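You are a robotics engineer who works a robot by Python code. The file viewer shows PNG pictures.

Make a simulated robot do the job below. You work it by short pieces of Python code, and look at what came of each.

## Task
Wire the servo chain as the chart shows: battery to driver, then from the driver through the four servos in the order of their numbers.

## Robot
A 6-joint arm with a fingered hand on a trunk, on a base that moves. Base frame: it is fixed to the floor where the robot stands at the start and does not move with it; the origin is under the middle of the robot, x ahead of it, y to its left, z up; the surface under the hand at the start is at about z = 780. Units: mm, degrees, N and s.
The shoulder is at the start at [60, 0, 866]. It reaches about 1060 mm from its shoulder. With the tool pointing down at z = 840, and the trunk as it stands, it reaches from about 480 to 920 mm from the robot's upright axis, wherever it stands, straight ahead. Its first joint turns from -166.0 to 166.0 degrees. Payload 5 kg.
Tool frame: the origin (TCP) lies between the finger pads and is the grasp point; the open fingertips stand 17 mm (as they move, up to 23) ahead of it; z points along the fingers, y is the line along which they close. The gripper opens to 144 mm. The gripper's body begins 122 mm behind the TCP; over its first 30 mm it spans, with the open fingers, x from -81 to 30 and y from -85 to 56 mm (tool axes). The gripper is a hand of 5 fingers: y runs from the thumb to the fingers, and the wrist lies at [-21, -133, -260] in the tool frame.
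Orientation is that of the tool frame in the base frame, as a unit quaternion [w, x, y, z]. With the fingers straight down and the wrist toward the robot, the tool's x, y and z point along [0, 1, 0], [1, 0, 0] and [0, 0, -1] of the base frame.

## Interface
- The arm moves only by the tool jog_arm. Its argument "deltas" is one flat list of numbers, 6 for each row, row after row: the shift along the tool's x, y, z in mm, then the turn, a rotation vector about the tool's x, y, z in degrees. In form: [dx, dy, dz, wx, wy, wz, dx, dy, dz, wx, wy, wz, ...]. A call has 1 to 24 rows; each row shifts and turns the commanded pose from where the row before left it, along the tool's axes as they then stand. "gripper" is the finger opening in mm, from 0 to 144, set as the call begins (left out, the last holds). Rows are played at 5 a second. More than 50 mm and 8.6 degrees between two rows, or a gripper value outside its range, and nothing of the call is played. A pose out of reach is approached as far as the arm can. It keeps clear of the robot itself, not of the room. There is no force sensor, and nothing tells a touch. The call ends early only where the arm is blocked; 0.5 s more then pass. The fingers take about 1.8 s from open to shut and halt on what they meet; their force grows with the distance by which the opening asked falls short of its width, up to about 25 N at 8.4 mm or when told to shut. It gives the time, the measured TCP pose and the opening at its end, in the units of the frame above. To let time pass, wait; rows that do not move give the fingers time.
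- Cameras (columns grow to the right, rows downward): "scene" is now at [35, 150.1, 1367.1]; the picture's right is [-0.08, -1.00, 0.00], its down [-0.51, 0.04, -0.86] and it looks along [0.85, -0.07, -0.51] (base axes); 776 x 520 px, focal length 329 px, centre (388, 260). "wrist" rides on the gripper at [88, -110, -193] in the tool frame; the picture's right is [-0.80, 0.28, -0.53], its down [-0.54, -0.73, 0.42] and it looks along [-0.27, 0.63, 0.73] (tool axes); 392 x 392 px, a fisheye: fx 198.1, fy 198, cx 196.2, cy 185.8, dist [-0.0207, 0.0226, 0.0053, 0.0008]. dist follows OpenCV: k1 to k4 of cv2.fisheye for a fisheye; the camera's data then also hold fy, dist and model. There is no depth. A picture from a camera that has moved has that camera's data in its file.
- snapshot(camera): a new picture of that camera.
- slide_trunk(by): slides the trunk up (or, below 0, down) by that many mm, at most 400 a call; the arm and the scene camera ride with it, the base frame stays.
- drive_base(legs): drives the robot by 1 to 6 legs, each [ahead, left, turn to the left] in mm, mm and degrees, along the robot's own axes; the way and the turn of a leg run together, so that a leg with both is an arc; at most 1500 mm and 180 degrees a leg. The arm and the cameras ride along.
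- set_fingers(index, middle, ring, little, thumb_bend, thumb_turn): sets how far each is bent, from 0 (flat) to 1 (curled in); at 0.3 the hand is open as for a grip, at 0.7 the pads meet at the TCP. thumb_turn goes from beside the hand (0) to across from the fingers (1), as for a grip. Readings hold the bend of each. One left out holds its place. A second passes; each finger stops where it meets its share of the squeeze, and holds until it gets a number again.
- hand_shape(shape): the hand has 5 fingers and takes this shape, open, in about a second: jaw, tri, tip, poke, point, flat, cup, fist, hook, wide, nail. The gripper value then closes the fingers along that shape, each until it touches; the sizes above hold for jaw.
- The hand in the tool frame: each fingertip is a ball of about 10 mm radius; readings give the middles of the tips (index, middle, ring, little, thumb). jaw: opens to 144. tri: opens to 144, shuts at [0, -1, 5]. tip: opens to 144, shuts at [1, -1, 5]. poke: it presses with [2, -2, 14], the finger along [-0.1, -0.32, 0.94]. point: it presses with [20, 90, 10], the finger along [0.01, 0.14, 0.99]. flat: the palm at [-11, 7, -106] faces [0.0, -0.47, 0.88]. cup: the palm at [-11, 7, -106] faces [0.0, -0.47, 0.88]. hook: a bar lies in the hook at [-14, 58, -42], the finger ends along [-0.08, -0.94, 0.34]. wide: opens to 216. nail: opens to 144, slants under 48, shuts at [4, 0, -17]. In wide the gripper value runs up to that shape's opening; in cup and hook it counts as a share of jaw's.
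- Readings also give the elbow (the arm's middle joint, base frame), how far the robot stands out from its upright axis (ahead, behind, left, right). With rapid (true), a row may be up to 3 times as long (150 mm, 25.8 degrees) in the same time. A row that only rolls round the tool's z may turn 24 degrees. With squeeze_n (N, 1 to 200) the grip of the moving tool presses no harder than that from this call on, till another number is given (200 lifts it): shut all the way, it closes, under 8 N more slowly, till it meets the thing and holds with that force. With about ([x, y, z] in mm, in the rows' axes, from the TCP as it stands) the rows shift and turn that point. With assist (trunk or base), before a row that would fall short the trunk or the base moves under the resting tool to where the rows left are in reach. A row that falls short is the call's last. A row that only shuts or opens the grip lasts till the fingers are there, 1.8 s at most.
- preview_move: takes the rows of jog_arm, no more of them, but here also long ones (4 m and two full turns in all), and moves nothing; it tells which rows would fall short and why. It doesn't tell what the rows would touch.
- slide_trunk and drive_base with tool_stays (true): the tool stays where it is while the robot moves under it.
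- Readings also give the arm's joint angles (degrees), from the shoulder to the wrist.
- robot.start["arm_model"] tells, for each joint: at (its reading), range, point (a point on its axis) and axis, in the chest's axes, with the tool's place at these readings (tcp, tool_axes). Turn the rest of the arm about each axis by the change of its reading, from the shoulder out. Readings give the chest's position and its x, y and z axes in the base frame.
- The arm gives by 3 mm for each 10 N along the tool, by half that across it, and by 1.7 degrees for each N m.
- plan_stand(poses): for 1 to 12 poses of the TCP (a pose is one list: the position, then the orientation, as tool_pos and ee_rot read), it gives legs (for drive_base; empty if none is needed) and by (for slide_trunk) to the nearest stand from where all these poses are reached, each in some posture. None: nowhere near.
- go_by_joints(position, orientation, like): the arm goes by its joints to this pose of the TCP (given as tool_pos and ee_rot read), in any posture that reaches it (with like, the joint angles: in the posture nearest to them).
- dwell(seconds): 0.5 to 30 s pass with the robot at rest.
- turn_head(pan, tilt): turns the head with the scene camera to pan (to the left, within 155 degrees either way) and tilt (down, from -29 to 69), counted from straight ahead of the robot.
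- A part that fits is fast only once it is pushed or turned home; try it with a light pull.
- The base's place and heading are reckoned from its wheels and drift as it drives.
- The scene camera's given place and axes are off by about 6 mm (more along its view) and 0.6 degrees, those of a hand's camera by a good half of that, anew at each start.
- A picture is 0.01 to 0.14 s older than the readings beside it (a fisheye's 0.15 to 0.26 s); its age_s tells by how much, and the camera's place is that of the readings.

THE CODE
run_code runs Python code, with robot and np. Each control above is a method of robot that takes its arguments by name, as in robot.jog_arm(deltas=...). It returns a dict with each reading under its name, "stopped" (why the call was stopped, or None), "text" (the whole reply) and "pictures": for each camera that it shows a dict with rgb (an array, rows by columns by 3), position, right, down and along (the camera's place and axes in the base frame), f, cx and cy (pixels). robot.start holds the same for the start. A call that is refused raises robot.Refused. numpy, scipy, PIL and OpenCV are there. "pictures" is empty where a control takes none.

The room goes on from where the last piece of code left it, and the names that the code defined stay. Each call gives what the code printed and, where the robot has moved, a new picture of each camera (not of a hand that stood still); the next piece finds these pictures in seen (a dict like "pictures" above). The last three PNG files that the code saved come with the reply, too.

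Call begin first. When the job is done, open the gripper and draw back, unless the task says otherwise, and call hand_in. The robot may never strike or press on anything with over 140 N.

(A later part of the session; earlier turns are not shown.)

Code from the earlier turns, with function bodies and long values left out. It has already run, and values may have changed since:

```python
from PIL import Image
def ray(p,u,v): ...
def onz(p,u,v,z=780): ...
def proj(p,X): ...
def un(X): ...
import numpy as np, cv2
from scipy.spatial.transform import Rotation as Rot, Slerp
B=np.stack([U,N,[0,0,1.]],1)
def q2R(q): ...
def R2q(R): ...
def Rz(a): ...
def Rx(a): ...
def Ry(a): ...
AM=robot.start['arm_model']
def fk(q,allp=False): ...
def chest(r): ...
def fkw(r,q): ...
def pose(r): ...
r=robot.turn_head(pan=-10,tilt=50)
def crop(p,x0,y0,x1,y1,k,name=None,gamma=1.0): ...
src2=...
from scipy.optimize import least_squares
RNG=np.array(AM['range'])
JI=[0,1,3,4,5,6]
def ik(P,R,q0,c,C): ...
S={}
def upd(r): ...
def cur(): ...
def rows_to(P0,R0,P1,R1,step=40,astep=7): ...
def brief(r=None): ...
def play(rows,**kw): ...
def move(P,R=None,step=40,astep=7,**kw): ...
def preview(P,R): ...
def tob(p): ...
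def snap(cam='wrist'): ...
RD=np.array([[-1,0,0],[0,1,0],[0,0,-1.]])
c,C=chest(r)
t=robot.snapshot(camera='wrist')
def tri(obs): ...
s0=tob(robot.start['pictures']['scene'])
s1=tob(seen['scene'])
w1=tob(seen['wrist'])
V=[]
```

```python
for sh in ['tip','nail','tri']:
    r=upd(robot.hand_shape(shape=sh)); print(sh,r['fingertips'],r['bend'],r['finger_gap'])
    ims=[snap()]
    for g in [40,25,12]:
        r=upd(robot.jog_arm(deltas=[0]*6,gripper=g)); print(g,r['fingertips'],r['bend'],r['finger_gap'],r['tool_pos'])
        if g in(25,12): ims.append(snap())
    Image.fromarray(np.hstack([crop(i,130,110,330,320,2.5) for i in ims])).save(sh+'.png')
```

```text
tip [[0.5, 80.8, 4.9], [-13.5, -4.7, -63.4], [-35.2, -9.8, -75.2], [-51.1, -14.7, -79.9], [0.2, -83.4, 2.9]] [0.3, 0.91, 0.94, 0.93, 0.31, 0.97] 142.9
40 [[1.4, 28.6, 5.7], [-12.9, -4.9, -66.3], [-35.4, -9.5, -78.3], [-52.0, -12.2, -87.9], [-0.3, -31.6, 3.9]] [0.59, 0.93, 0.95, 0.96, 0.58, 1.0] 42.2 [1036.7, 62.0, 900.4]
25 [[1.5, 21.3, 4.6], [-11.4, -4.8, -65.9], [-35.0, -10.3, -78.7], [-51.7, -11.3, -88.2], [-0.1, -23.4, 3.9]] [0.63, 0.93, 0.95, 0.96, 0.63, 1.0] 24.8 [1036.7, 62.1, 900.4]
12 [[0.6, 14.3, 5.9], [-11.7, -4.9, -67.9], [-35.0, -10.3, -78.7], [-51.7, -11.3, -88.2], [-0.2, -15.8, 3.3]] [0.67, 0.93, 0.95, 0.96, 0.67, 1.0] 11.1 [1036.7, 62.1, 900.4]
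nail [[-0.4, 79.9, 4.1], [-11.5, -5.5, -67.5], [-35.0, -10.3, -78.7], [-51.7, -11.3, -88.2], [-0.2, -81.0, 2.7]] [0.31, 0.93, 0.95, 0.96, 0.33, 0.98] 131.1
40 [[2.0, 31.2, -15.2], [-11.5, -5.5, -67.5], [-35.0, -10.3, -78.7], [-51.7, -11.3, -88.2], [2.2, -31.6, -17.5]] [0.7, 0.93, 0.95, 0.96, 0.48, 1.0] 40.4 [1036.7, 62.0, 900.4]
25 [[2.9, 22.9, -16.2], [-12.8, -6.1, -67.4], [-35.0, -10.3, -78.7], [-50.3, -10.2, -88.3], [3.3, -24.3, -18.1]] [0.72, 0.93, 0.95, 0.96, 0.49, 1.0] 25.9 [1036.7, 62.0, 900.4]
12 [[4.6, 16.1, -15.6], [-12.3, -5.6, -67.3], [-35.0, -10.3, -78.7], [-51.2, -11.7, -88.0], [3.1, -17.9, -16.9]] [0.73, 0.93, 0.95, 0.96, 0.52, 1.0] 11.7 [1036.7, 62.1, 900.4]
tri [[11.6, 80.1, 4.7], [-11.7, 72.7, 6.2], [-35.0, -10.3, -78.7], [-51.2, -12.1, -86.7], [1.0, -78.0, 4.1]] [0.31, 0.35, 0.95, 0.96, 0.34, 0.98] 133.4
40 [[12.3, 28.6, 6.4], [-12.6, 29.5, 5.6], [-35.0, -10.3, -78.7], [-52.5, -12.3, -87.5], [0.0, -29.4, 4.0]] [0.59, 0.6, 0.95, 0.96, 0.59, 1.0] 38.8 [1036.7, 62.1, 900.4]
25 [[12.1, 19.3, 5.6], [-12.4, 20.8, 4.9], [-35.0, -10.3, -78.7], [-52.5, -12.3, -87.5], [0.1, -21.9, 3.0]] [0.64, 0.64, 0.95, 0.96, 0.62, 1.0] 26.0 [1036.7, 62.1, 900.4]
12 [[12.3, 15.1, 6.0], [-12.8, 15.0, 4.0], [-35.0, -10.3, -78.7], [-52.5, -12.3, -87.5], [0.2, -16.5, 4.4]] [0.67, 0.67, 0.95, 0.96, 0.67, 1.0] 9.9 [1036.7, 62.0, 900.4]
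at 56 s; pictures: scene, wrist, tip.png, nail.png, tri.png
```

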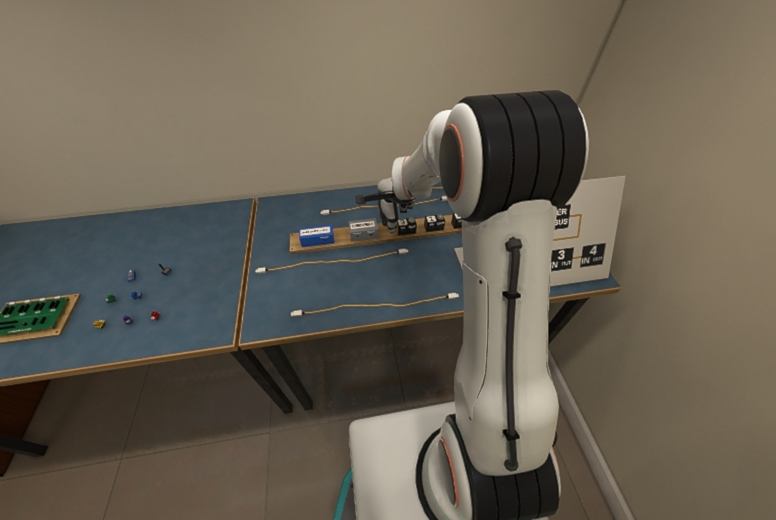

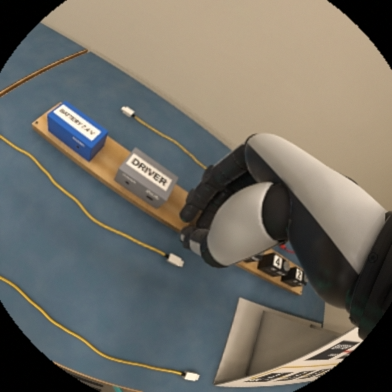

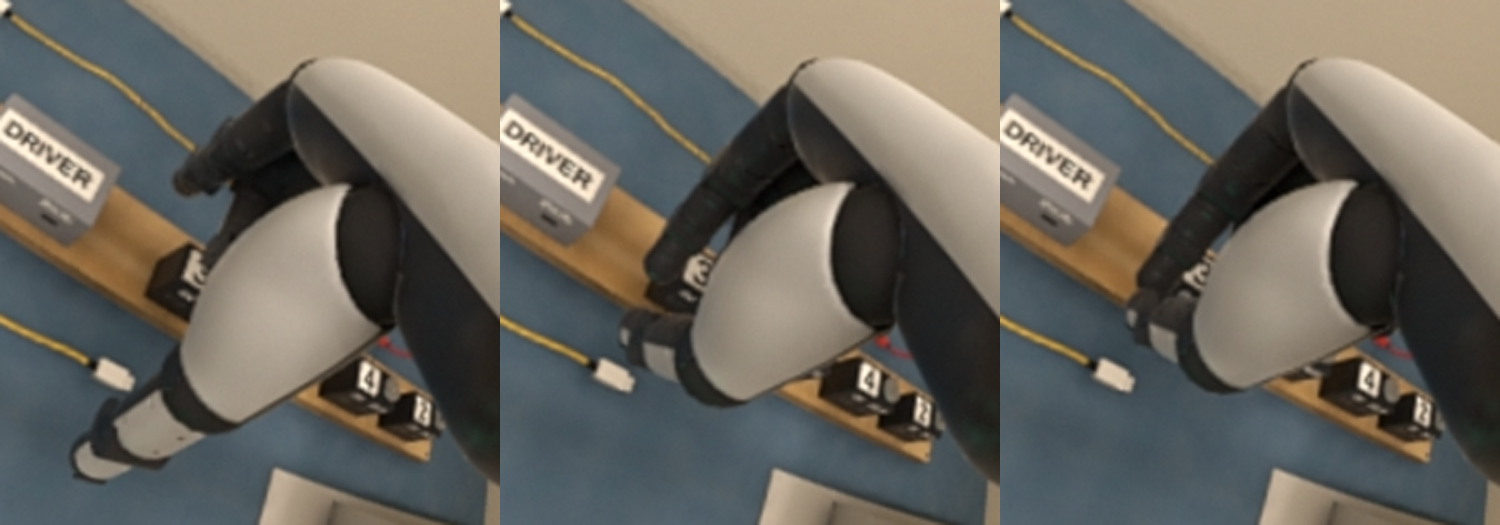

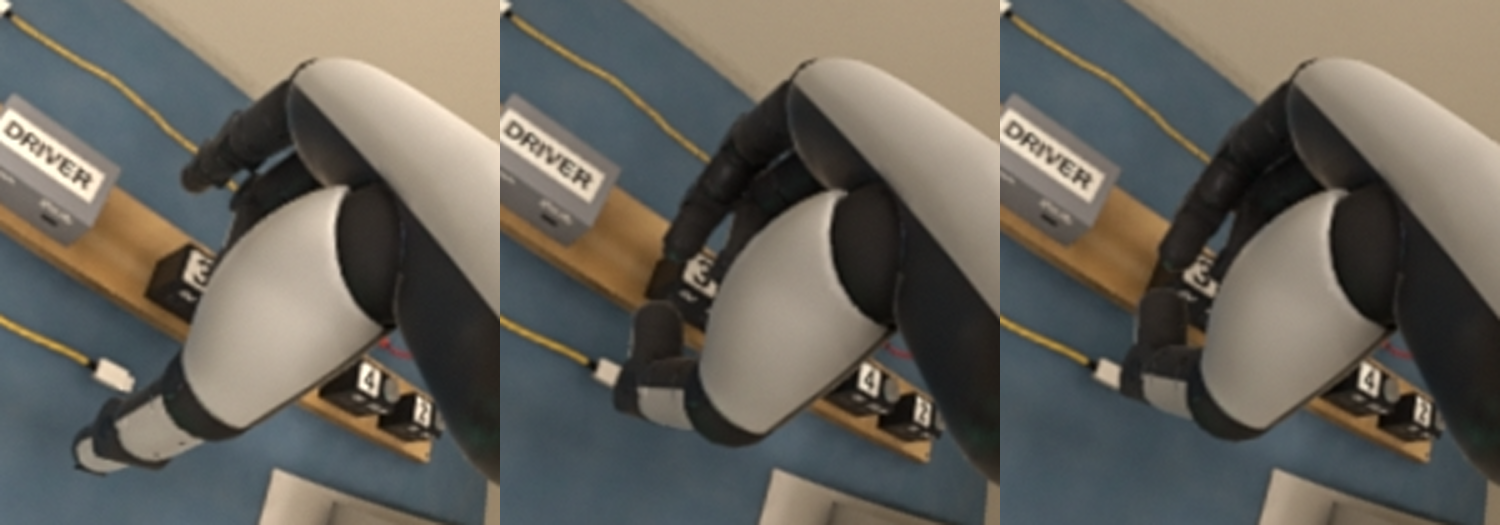

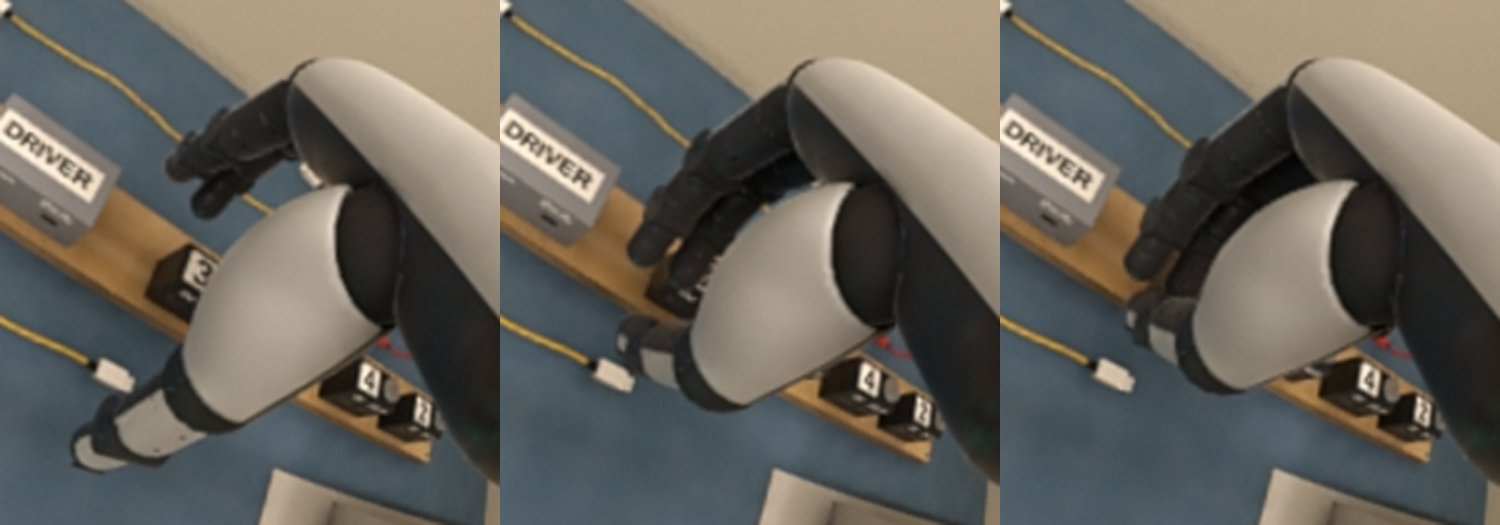

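```python
src3='''
p_=robot.start['pictures']['wrist']; P_,R_=pose(robot.start)
CAMP=R_.T@(p_['position']-P_); CAMR=R_.T@np.stack([p_['right'],p_['down'],p_['along']],1)
def boxd(X,lo,hi):
    d=np.maximum(np.maximum(np.array(lo)-X,X-np.array(hi)),0); return np.linalg.norm(d,axis=1)
def chartd(X):
    # prism: section polygon in (n,z)
    poly=np.array([[295,780],[455,1066],[465,1060],[440,960],[490,790],[520,790],[520,780]],np.float32)
    d2=np.array([max(0,-cv2.pointPolygonTest(poly,(float(x[1]),float(x[2])),True)) for x in X])
    du=np.maximum(np.maximum(1098-X[:,0],X[:,0]-1535),0)
    return np.hypot(d2,du)
def body(q,P,R,c,C):
    _,_,pts=fk(q,True); pts=[B.T@(c+C@x) for x in pts]
    sp=[]
    def seg(a,b,r,n,nm):
        for t in np.linspace(0,1,n): sp.append((a+(b-a)*t,r,nm))
    seg(pts[1],pts[3],75,5,'upper'); seg(pts[3],pts[4],65,3,'fore'); seg(pts[4],pts[5],52,5,'fore'); seg(pts[5],pts[6],50,3,'wrist')
    T=lambda v:P+R@np.array(v,float)
    seg(pts[6],T([-21,-75,-184]),45,4,'flange')
    seg(T([-21,-70,-170]),T([-25,0,-95]),55,3,'palm')
    sp.append((T([-25,25,-80]),52,'knuckles'))
    sp.append((T(CAMP),28,'cam')); sp.append((T((CAMP+np.array([-21,-100,-215]))/2),22,'cam'))
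    return sp
def clear(q,P,R,c,C):
    sp=body(q,P,R,c,C); X=np.array([s_[0] for s_ in sp]); rr=np.array([s_[1] for s_ in sp])
    D={'table':boxd(X,[-900,275,740],[1570,890,780]),'board':boxd(X,[575,590,780],[1400,680,842]),'wall':885-X[:,1],'rwall':1565-X[:,0],'chart':chartd(X)}
    return {k:(int((v-rr).min()),sp[int((v-rr).argmin())][2]) for k,v in D.items()}
def check(path,verbose=True,st=None):
    r=st or S['r']; c,C=chest(r); q=np.array(r['joint angles']); P0,R0=pose(r); P0=B.T@P0; R0=B.T@R0
    worst={}; ok=True
    for P1,R1 in path:
        P1=np.array(P1,float); rv=Rot.from_matrix(R0.T@R1).as_rotvec()
        n=int(max(1,np.linalg.norm(P1-P0)/40,np.degrees(np.linalg.norm(rv))/8)); mj=0; me=0
        for k in range(1,n+1):
            P=P0+(P1-P0)*k/n; R=R0@Rot.from_rotvec(rv*k/n).as_matrix()
            q2,e=ik(B@P,B@R,q,c,C); mj=max(mj,np.abs(q2-q).max()); me=max(me,e); q=q2
            for kk,v in clear(q,P,R,c,C).items():
                if kk not in worst or v[0]<worst[kk][0]: worst[kk]=v
        if verbose: print(' ',P1.round(),'q',q.round(),'err',round(me,1),'jump',round(mj))
        if me>1 or mj>40: ok=False
        P0,R0=P1,R1
    if verbose: print(' ',worst)
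    return ok and min(v[0] for v in worst.values())>5
def campose(cpos,R): return np.array(cpos,float)-R@CAMP, R
def rect(p,center,size,k,ax=(1,0,0),ay=(0,0,-1),gamma=1.0):
    # picture resampled on a plane
    xs=(np.arange(int(size[0]*k))+.5)/k-size[0]/2; ys=(np.arange(int(size[1]*k))+.5)/k-size[1]/2
    G=np.array(center,float)+xs[None,:,None]*np.array(ax,float)+ys[:,None,None]*np.array(ay,float)
    uv=(proj(p,G.reshape(-1,3))-0.5).reshape(len(ys),len(xs),2).astype(np.float32)
    o=cv2.remap(p['rgb'],uv[...,0],uv[...,1],cv2.INTER_CUBIC)
    if gamma!=1: o=(255*(o/255.)**gamma).astype(np.uint8)
    return o
def virt(p,target,fov,px=700,up=(0,0,1),gamma=1.0):
    o=np.array(p['position']); a=np.array(target,float)-o; D=np.linalg.norm(a); a/=D
    x=np.cross(a,up); x/=np.linalg.norm(x); y=np.cross(a,x)
    return rect(p,target,(fov,fov),px/fov,x,y,gamma)
def save(im,name='a.png'): Image.fromarray(im).save(name)
'''
exec(src3)
print(CAMP,CAMR)
r=upd(robot.hand_shape(shape='tip')); r=upd(robot.jog_arm(deltas=[0]*6,gripper=30))
# x down, camera axis toward +n
a=np.degrees(np.arctan2(.63,.73))
RX0=np.array([[0,0,-1],[-1,0,0],[0,1,0.]]).T  # columns x,y,z
print(np.linalg.det(RX0))
RL=Rx(-20)@Rz(-a)@RX0
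print(RL@CAMR[:,2], RL)
P1,_=campose((850,490,900),RL); print(P1)
check([((850,560,960),RD),(P1+[0,0,50],RL),(P1,RL)])
```

```text
[  87.8        -109.93987236 -190.68975973] [[-0.7954     -0.5442     -0.2668    ]
 [ 0.2846874  -0.72400417  0.62826991]
 [-0.53510748  0.42374979  0.73082564]]
1.0
[ 0.00184921  0.99688545 -0.078914  ] [[ 0.         -0.75705615  0.65334982]
 [-0.34202014  0.61394801  0.71140007]
 [-0.93969262 -0.2234588  -0.25892845]]
[891.35646498 723.18344334 908.56297592]
  [850. 560. 960.] q [ -4.  25.   0.  99. -12.  22.   3.] err 0.0 jump 11
  [891. 723. 959.] q [  -9.   44.    0.   91. -163.   32.   62.] err 0.0 jump 16
  [891. 723. 909.] q [  -9.   50.    0.   89. -164.   36.   62.] err 3.6 jump 6
  {'table': (92, 'cam'), 'board': (53, 'knuckles'), 'wall': (142, 'knuckles'), 'rwall': (585, 'upper'), 'chart': (149, 'palm')}
at 60 s; pictures: scene, wrist
```

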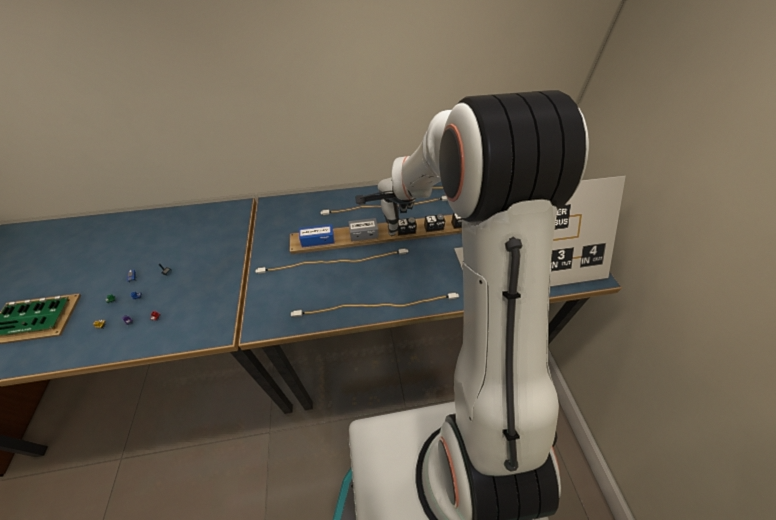

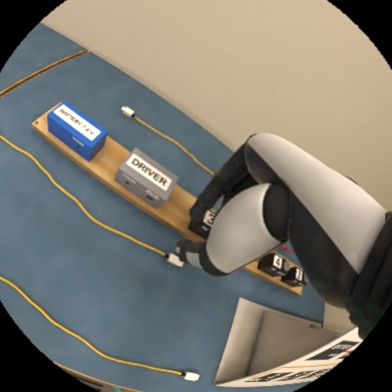

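```python
def allik(P,R,c=None,C=None):
    if c is None: c,C=chest(S['r'])
    out=[]
    for q5 in(-120,0,120):
        for q6 in(-70,70):
            for q7 in(-110,0,110):
                q,e=ik(B@np.array(P,float),B@R,[0,30,0,100,q5,q6,q7],c,C)
                if e<.5 and not any(np.abs(q-o).max()<2 for o in out): out.append(q)
    return out
RA=np.array([[0,1,0],[1,0,0],[0,0,-1.]]).T   # x=+n, y=+u
RB=np.array([[0,-1,0],[-1,0,0],[0,0,-1.]]).T   # x=-n, y=-u
print('close',[q.round() for q in allik(P1,RL)])
for u in (680,900,1100,1300):
    print(u,'A',[q.round().tolist() for q in allik((u,580,820),RA)])
    print(u,'B',[q.round().tolist() for q in allik((u,580,820),RB)])
```

```text
close [array([ -9.,  50.,   0.,  90.,  31., -36., -97.])]
680 A [[-28.0, 86.0, 0.0, 12.0, -76.0, 124.0, 74.0]]
680 B [[-8.0, 66.0, 0.0, 49.0, -117.0, -78.0, 101.0], [-8.0, 66.0, 0.0, 49.0, 19.0, 78.0, -122.0]]
900 A [[-12.0, 59.0, 0.0, 63.0, -63.0, 85.0, 94.0]]
900 B [[9.0, 68.0, 0.0, 46.0, -115.0, -92.0, 95.0], [9.0, 68.0, 0.0, 46.0, 10.0, 92.0, -140.0]]
1100 A [[5.0, 57.0, 0.0, 66.0, -63.0, 72.0, 88.0], [5.0, 57.0, 0.0, 66.0, 156.0, -72.0, -52.0]]
1100 B []
1300 A [[20.0, 67.0, 0.0, 49.0, -60.0, 68.0, 71.0], [20.0, 67.0, 0.0, 49.0, 157.0, -68.0, -72.0]]
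1300 B []
at 60 s; pictures: none, as the robot has not moved
```

```python
move((750,560,1050),RD); brief()
Pa=np.array([760,680,1050.])
sol=allik(Pa,RL); print([q.round() for q in sol])
q=[q for q in sol if q[5]<0][0]
def goj(P,R,q):
    r=upd(robot.go_by_joints(position=(B@np.array(P,float)).tolist(),orientation=R2q(B@R),like=[float(x) for x in q])); brief(); return r
goj(Pa,RL,q)
P1,_=campose((850,490,900),RL)
if check([(P1+[0,0,50],RL),(P1,RL)]):
    move(P1+[0,0,50],RL); move(P1,RL,step=20); brief()
    V.append(snap()); crop(V[-1],0,0,392,392,3,'a.png'); save(virt(V[-1],(850,610,815),200,900),'b.png')
```

```text
t 61.4 P [ 748.6  559.2 1051.5] q [-14.2, 21.5, 0.0, 90.6, -24.2, 37.3, 13.6] gap 30.8 stop None
[array([ -22.,   34.,    0.,   93.,   67.,  -33., -129.]), array([ -22.,   34.,    0.,   93., -130.,   33.,   34.])]
t 65.6 P [ 761.1  680.4 1049.1] q [-22.1, 34.2, 0.0, 93.0, 67.8, -32.4, -130.1] gap 30.8 stop None
  [891. 723. 959.] q [  -9.   44.    0.   92.   33.  -32. -101.] err 0.0 jump 10
  [891. 723. 909.] q [ -9.  50.   0.  90.  31. -37. -97.] err 0.0 jump 6
  {'table': (92, 'cam'), 'board': (53, 'knuckles'), 'wall': (142, 'knuckles'), 'rwall': (587, 'upper'), 'chart': (220, 'fore')}
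t 68.1 P [892.8 725.6 908.6] q [-8.6, 50.0, 0.0, 89.7, 31.6, -36.7, -97.1] gap 30.8 stop None
at 68 s; pictures: scene, wrist, a.png, b.png
```

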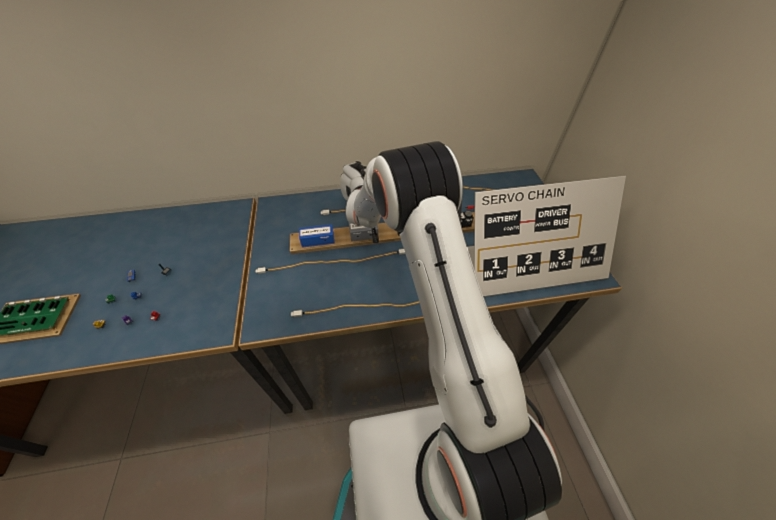

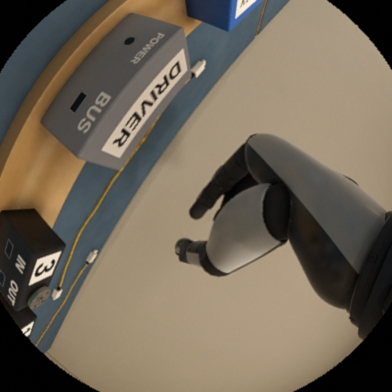

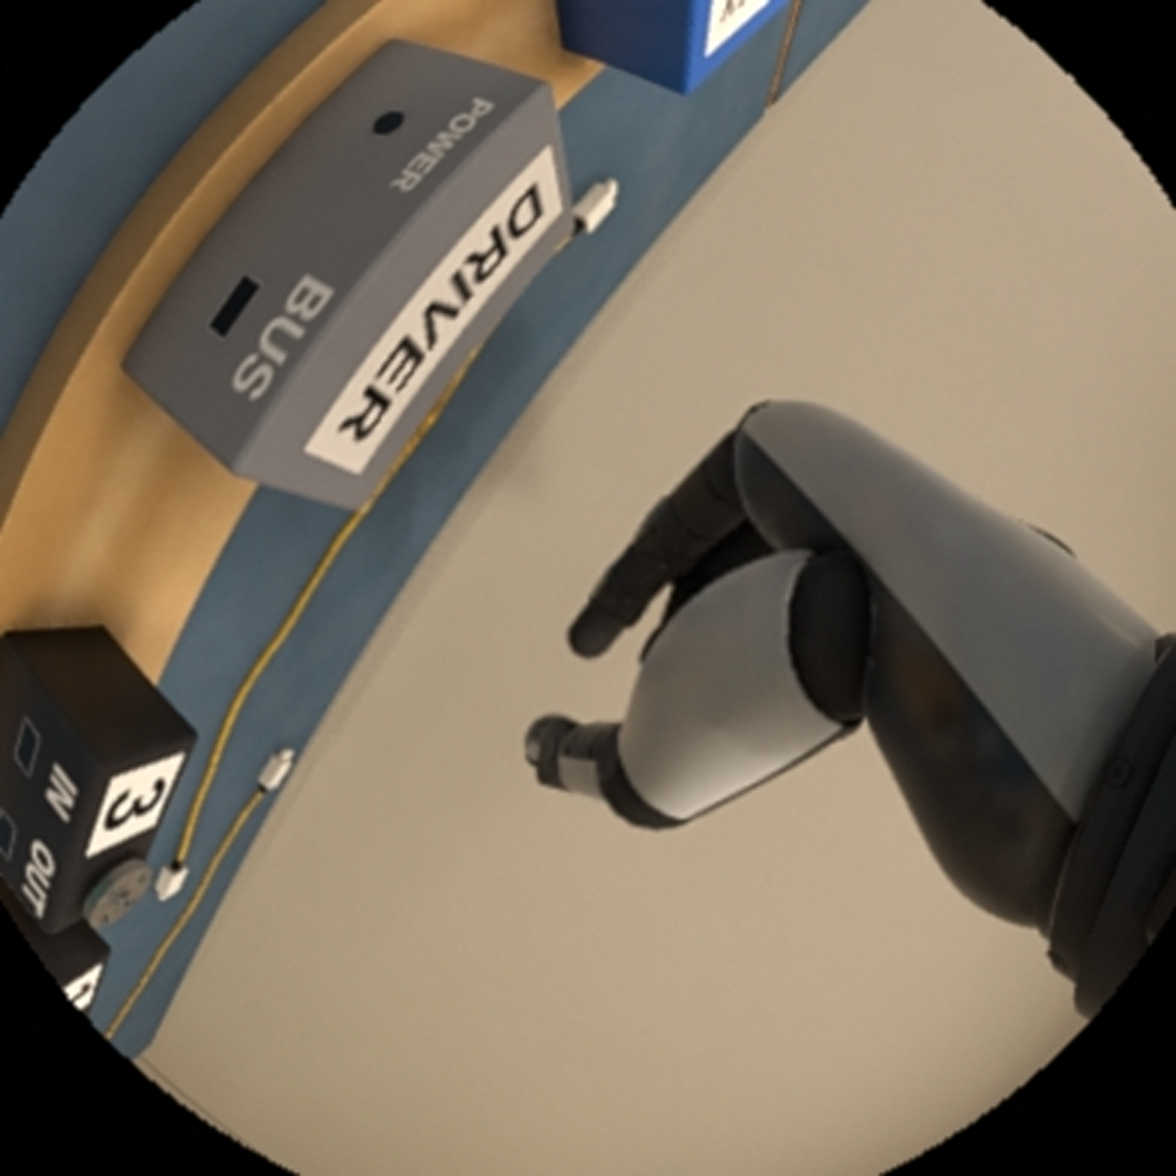

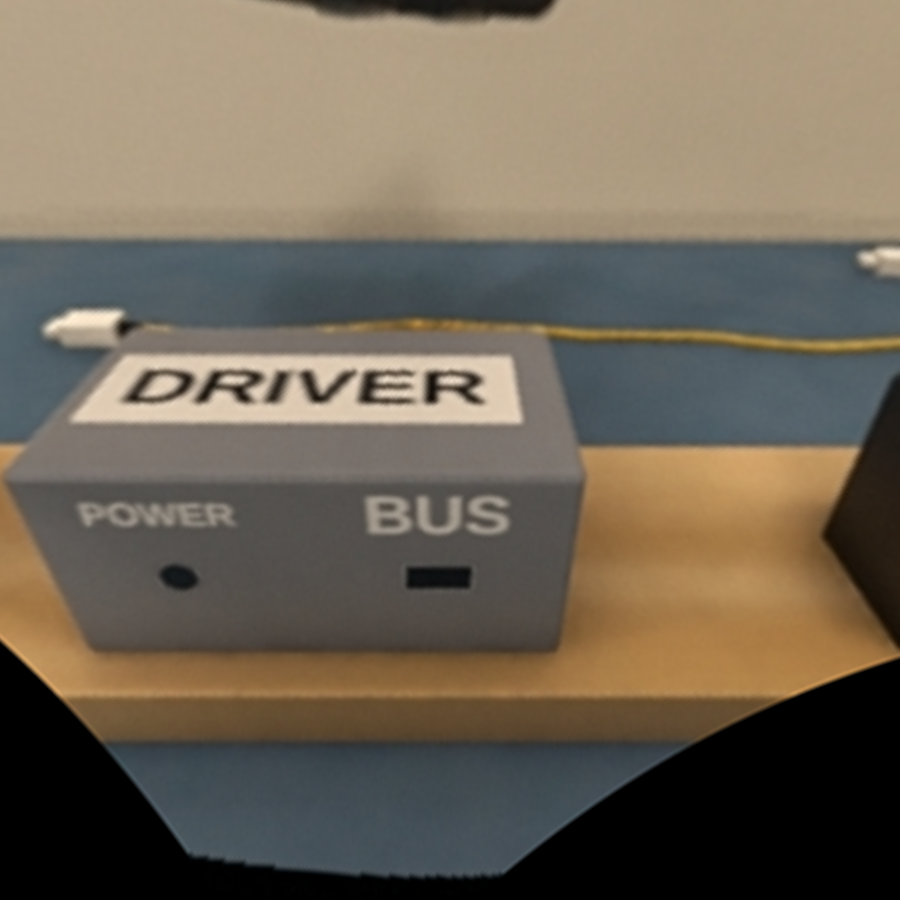

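```python
print(V[-1]['position'])
print('bus',tri([(V[1],(450/3,591/3)),(V[2],(234/3,307/3))]))
print('pow',tri([(V[1],(383/3,544/3)),(V[2],(388/3,123/3))]))
print('top corner',tri([(V[1],(503/3,593/3)),(V[2],(233/3,468/3))]))
RL2=Rx(-35)@Rz(-a)@RX0
path=[campose((760,500,930),RL2),campose((680,500,930),RL2),campose((950,500,930),RL2),campose((1010,510,930),RL2)]
check(path)
```

```text
[848.15420008 491.1554773  899.2       ]
bus (array([847.16516748, 575.74235352, 810.39511386]), [[0.2, 0.0], [0.1, -0.7]])
pow (array([801.35410343, 575.00126066, 812.91116904]), [[-0.4, 0.2], [0.2, 1.1]])
top corner (array([871.43174762, 581.98247676, 827.95886351]), [[0.5, 0.4], [1.0, -1.6]])
  [801. 727. 878.] q [ -16.   54.    0.   76.   84.  -19. -154.] err 0.0 jump 37
  [721. 727. 878.] q [ -23.   58.    0.   68.  100.  -25. -165.] err 0.0 jump 9
  [991. 727. 878.] q [   1.   51.    0.   82.   19.  -10. -105.] err 0.0 jump 21
  [1051.  737.  878.] q [  6.  53.   0.  78. -16.  -7. -74.] err 0.0 jump 36
  {'table': (91, 'knuckles'), 'board': (33, 'knuckles'), 'wall': (117, 'knuckles'), 'rwall': (516, 'palm'), 'chart': (74, 'fore')}
at 68 s; pictures: none, as the robot has not moved
```

```python
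RL2=Rx(-30)@Rz(-a)@RX0
path=[campose((780,490,920),RL2),campose((700,490,920),RL2),campose((880,470,920),RL),campose((960,480,890),RL),campose((1010,490,890),RL)]
if check(path):
    for P,R in path:
        move(P,R,step=25); V.append(snap())
    brief()
tg=[(800,576,812),(690,576,812),(940,520,790),(965,576,812),(1070,576,812)]
ims=[virt(p,t,130,600,gamma=.7) for p,t in zip(V[-5:],tg)]
save(np.vstack([np.hstack(ims[:3]),np.hstack(ims[3:]+[ims[0]*0])]))
```

```text
[821. 721. 888.] q [ -15.   51.    0.   82.   58.  -23. -127.] err 0.0 jump 30
  [741. 721. 888.] q [ -22.   55.    0.   76.   77.  -27. -140.] err 0.0 jump 9
  [921. 703. 929.] q [ -6.  45.   0.  96.  26. -37. -93.] err 0.0 jump 16
  [1001.  713.  899.] q [  2.  49.   0.  93.  12. -38. -83.] err 0.0 jump 7
  [1051.  723.  899.] q [  7.  51.   0.  90.   3. -36. -78.] err 0.0 jump 9
  {'table': (82, 'cam'), 'board': (39, 'knuckles'), 'wall': (137, 'knuckles'), 'rwall': (516, 'palm'), 'chart': (64, 'fore')}
t 75.6 P [1052.5  723.8  898.5] q [7.0, 50.7, 0.0, 89.6, 2.3, -35.1, -77.9] gap 30.8 stop None
at 76 s; pictures: scene, wrist, a.png
```

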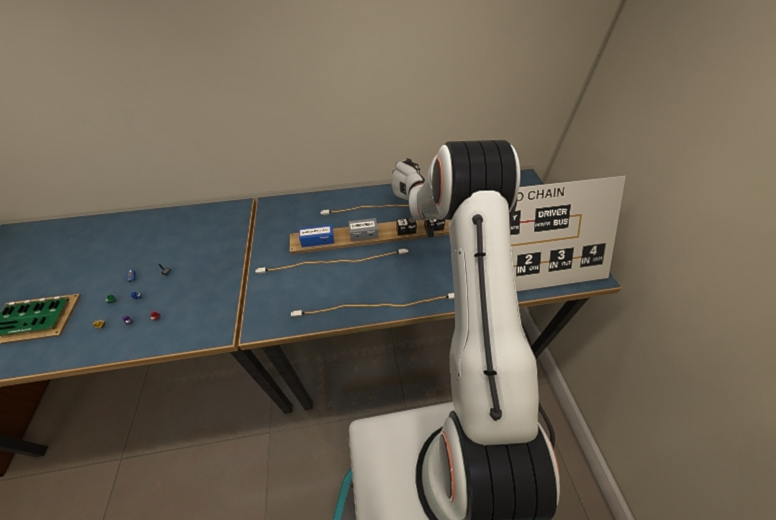

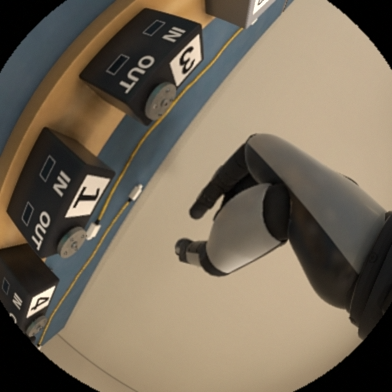

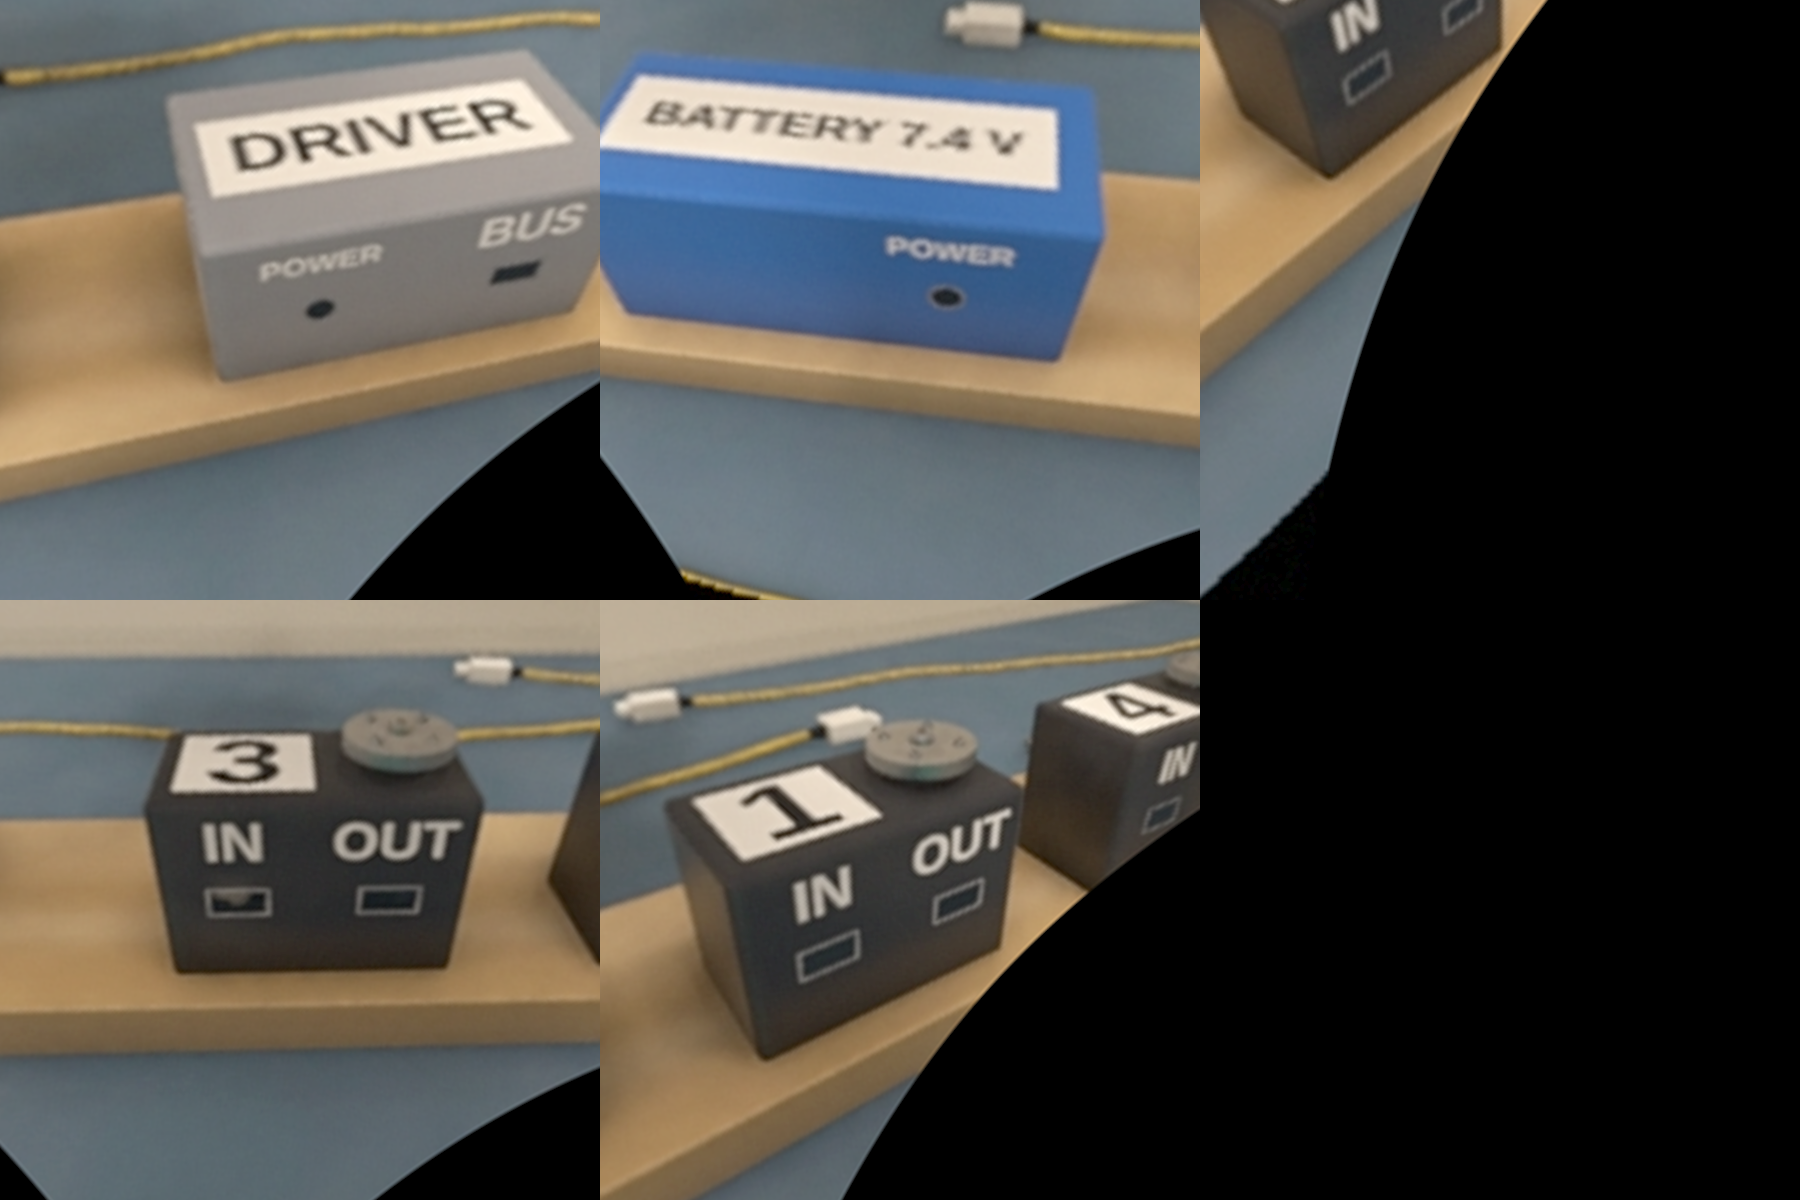

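```python
print(onz(V[1],525/3,776/3,785), onz(V[1],573/3,1125/3,785))
RL3=Rx(-12)@Rz(-a)@RX0
RL4=Rz(50)@Rx(-25)@Rz(-a)@RX0
path=[campose((930,420,900),RL3),campose((920,440,860),RL3)]
if check(path):
    for P,R in path:
        move(P,R,step=25); V.append(snap())
    brief()
save(np.hstack([virt(p,(918,505,785),70,700) for p in V[-2:]]))
```

```text
[937.11280314 511.01534824 785.        ] [1041.90816728  317.55567495  785.        ]
  [971. 650. 941.] q [ -1.  40.   0. 110.  21. -57. -79.] err 0.0 jump 11
  [961. 670. 901.] q [ -2.  48.   0. 104.  23. -58. -79.] err 0.0 jump 7
  {'table': (52, 'cam'), 'board': (40, 'knuckles'), 'wall': (181, 'knuckles'), 'rwall': (556, 'palm'), 'chart': (99, 'cam')}
t 78.0 P [961.8 668.9 899.4] q [-1.8, 47.9, 0.0, 104.0, 21.8, -58.7, -78.3] gap 30.8 stop None
at 78 s; pictures: scene, wrist, a.png
```

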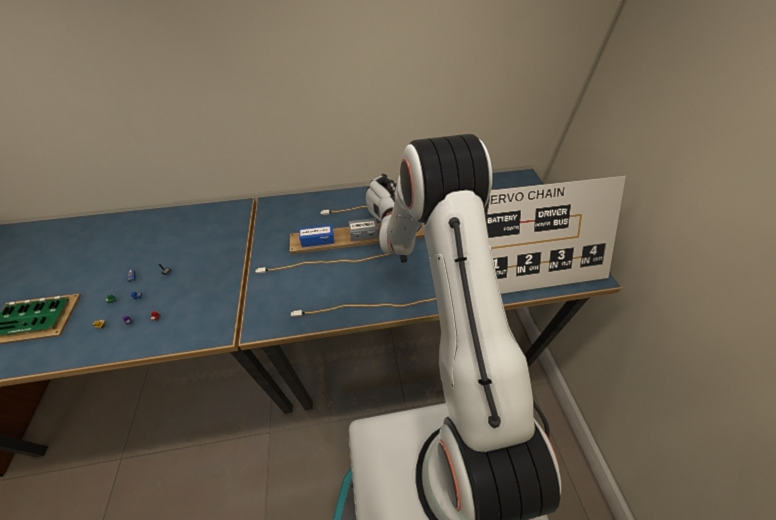

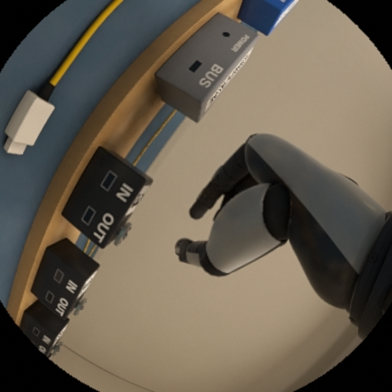

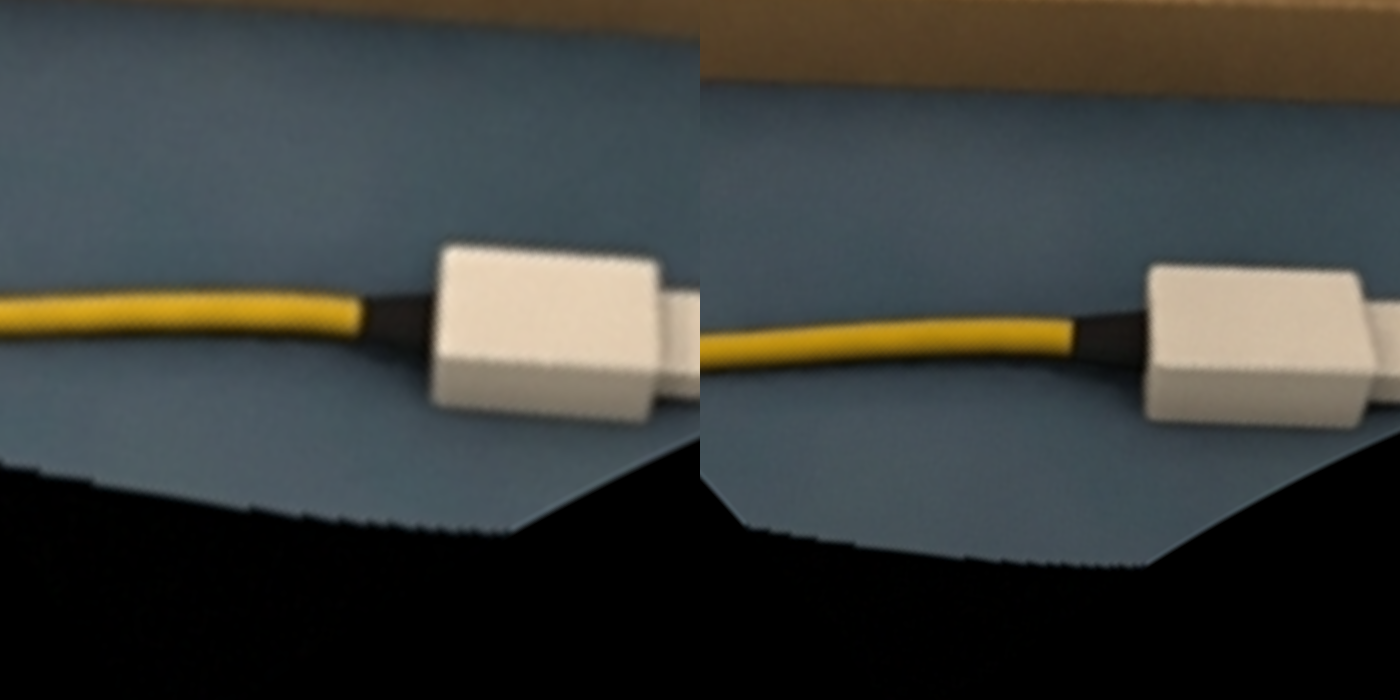

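```python
path=[campose((985,445,855),RL3)]
if check(path):
    for P,R in path:
        move(P,R,step=25); V.append(snap())
    brief()
save(np.hstack([virt(p,(945,510,785),50,600) for p in V[-3:]]))
```

```text
[1026.  675.  896.] q [  5.  49.   0. 102.  13. -58. -74.] err 0.0 jump 9
  {'table': (47, 'cam'), 'board': (35, 'knuckles'), 'wall': (196, 'knuckles'), 'rwall': (541, 'palm'), 'chart': (85, 'cam')}
t 79.1 P [1025.8  674.   894.4] q [5.3, 49.2, 0.0, 102.1, 12.6, -57.8, -73.9] gap 30.8 stop None
at 79 s; pictures: scene, wrist, a.png
```

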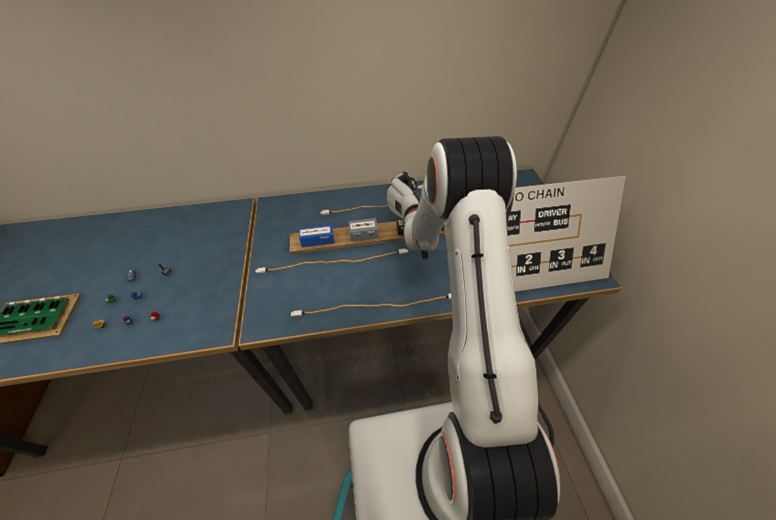

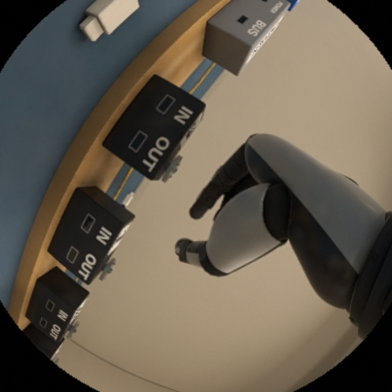

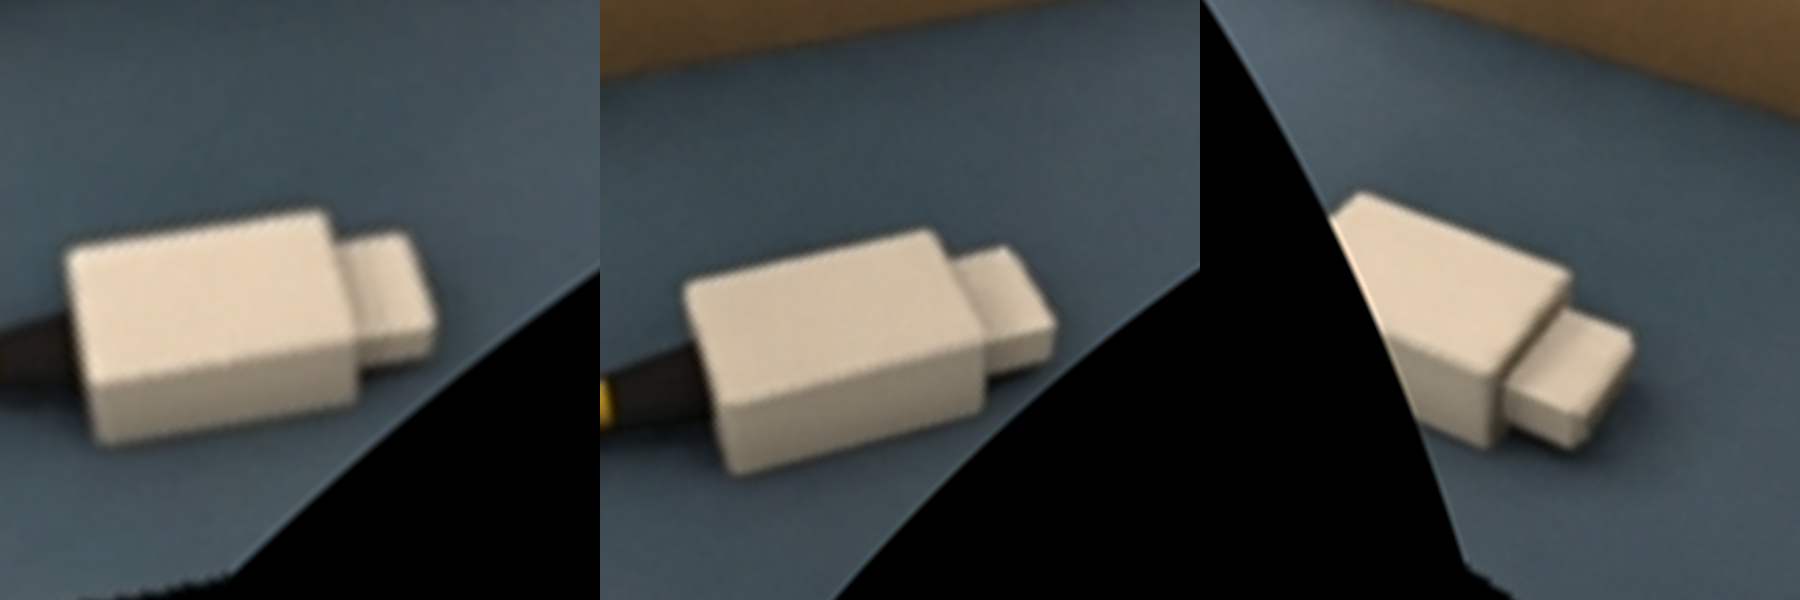

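```python
import pickle
pickle.dump(V,open('V.pkl','wb'))
for i,p in enumerate(V): print(i,p['position'].round(1),p['P'].round(1))
ims=[]
for i in [2,3,5,6,7,8,9,10]:
    im=rect(V[i],(950,577,812),(400,60),4,gamma=.7)
    cv2.putText(im,str(i),(5,25),0,.8,(255,255,0),2)
    for x in range(0,1600,200): cv2.line(im,(x,110),(x,130),(255,0,0),1)
    ims.append(im)
save(np.vstack(ims))
```

```text
0 [ 813.7  340.2 1342.3] [ 900.1  449.4 1151.7]
1 [ 811.6  412.2 1093.9] [899.2 519.5 900.5]
2 [848.2 491.2 899.2] [892.8 725.6 908.6]
3 [776.2 487.9 919.7] [818.6 719.4 886.8]
4 [700.2 489.6 923. ] [741.  721.6 890. ]
5 [880.5 469.8 920. ] [922.8 704.6 927.3]
6 [960.8 477.7 890.5] [1002.3  710.8  898.7]
7 [1009.9  489.1  891.6] [1052.5  723.8  898.5]
8 [925.4 419.8 900.1] [969.3 650.2 942.2]
9 [920.8 439.6 857.9] [961.8 668.9 899.4]
10 [983.5 444.5 853.8] [1025.8  674.   894.4]
at 79 s; pictures: a.png
```

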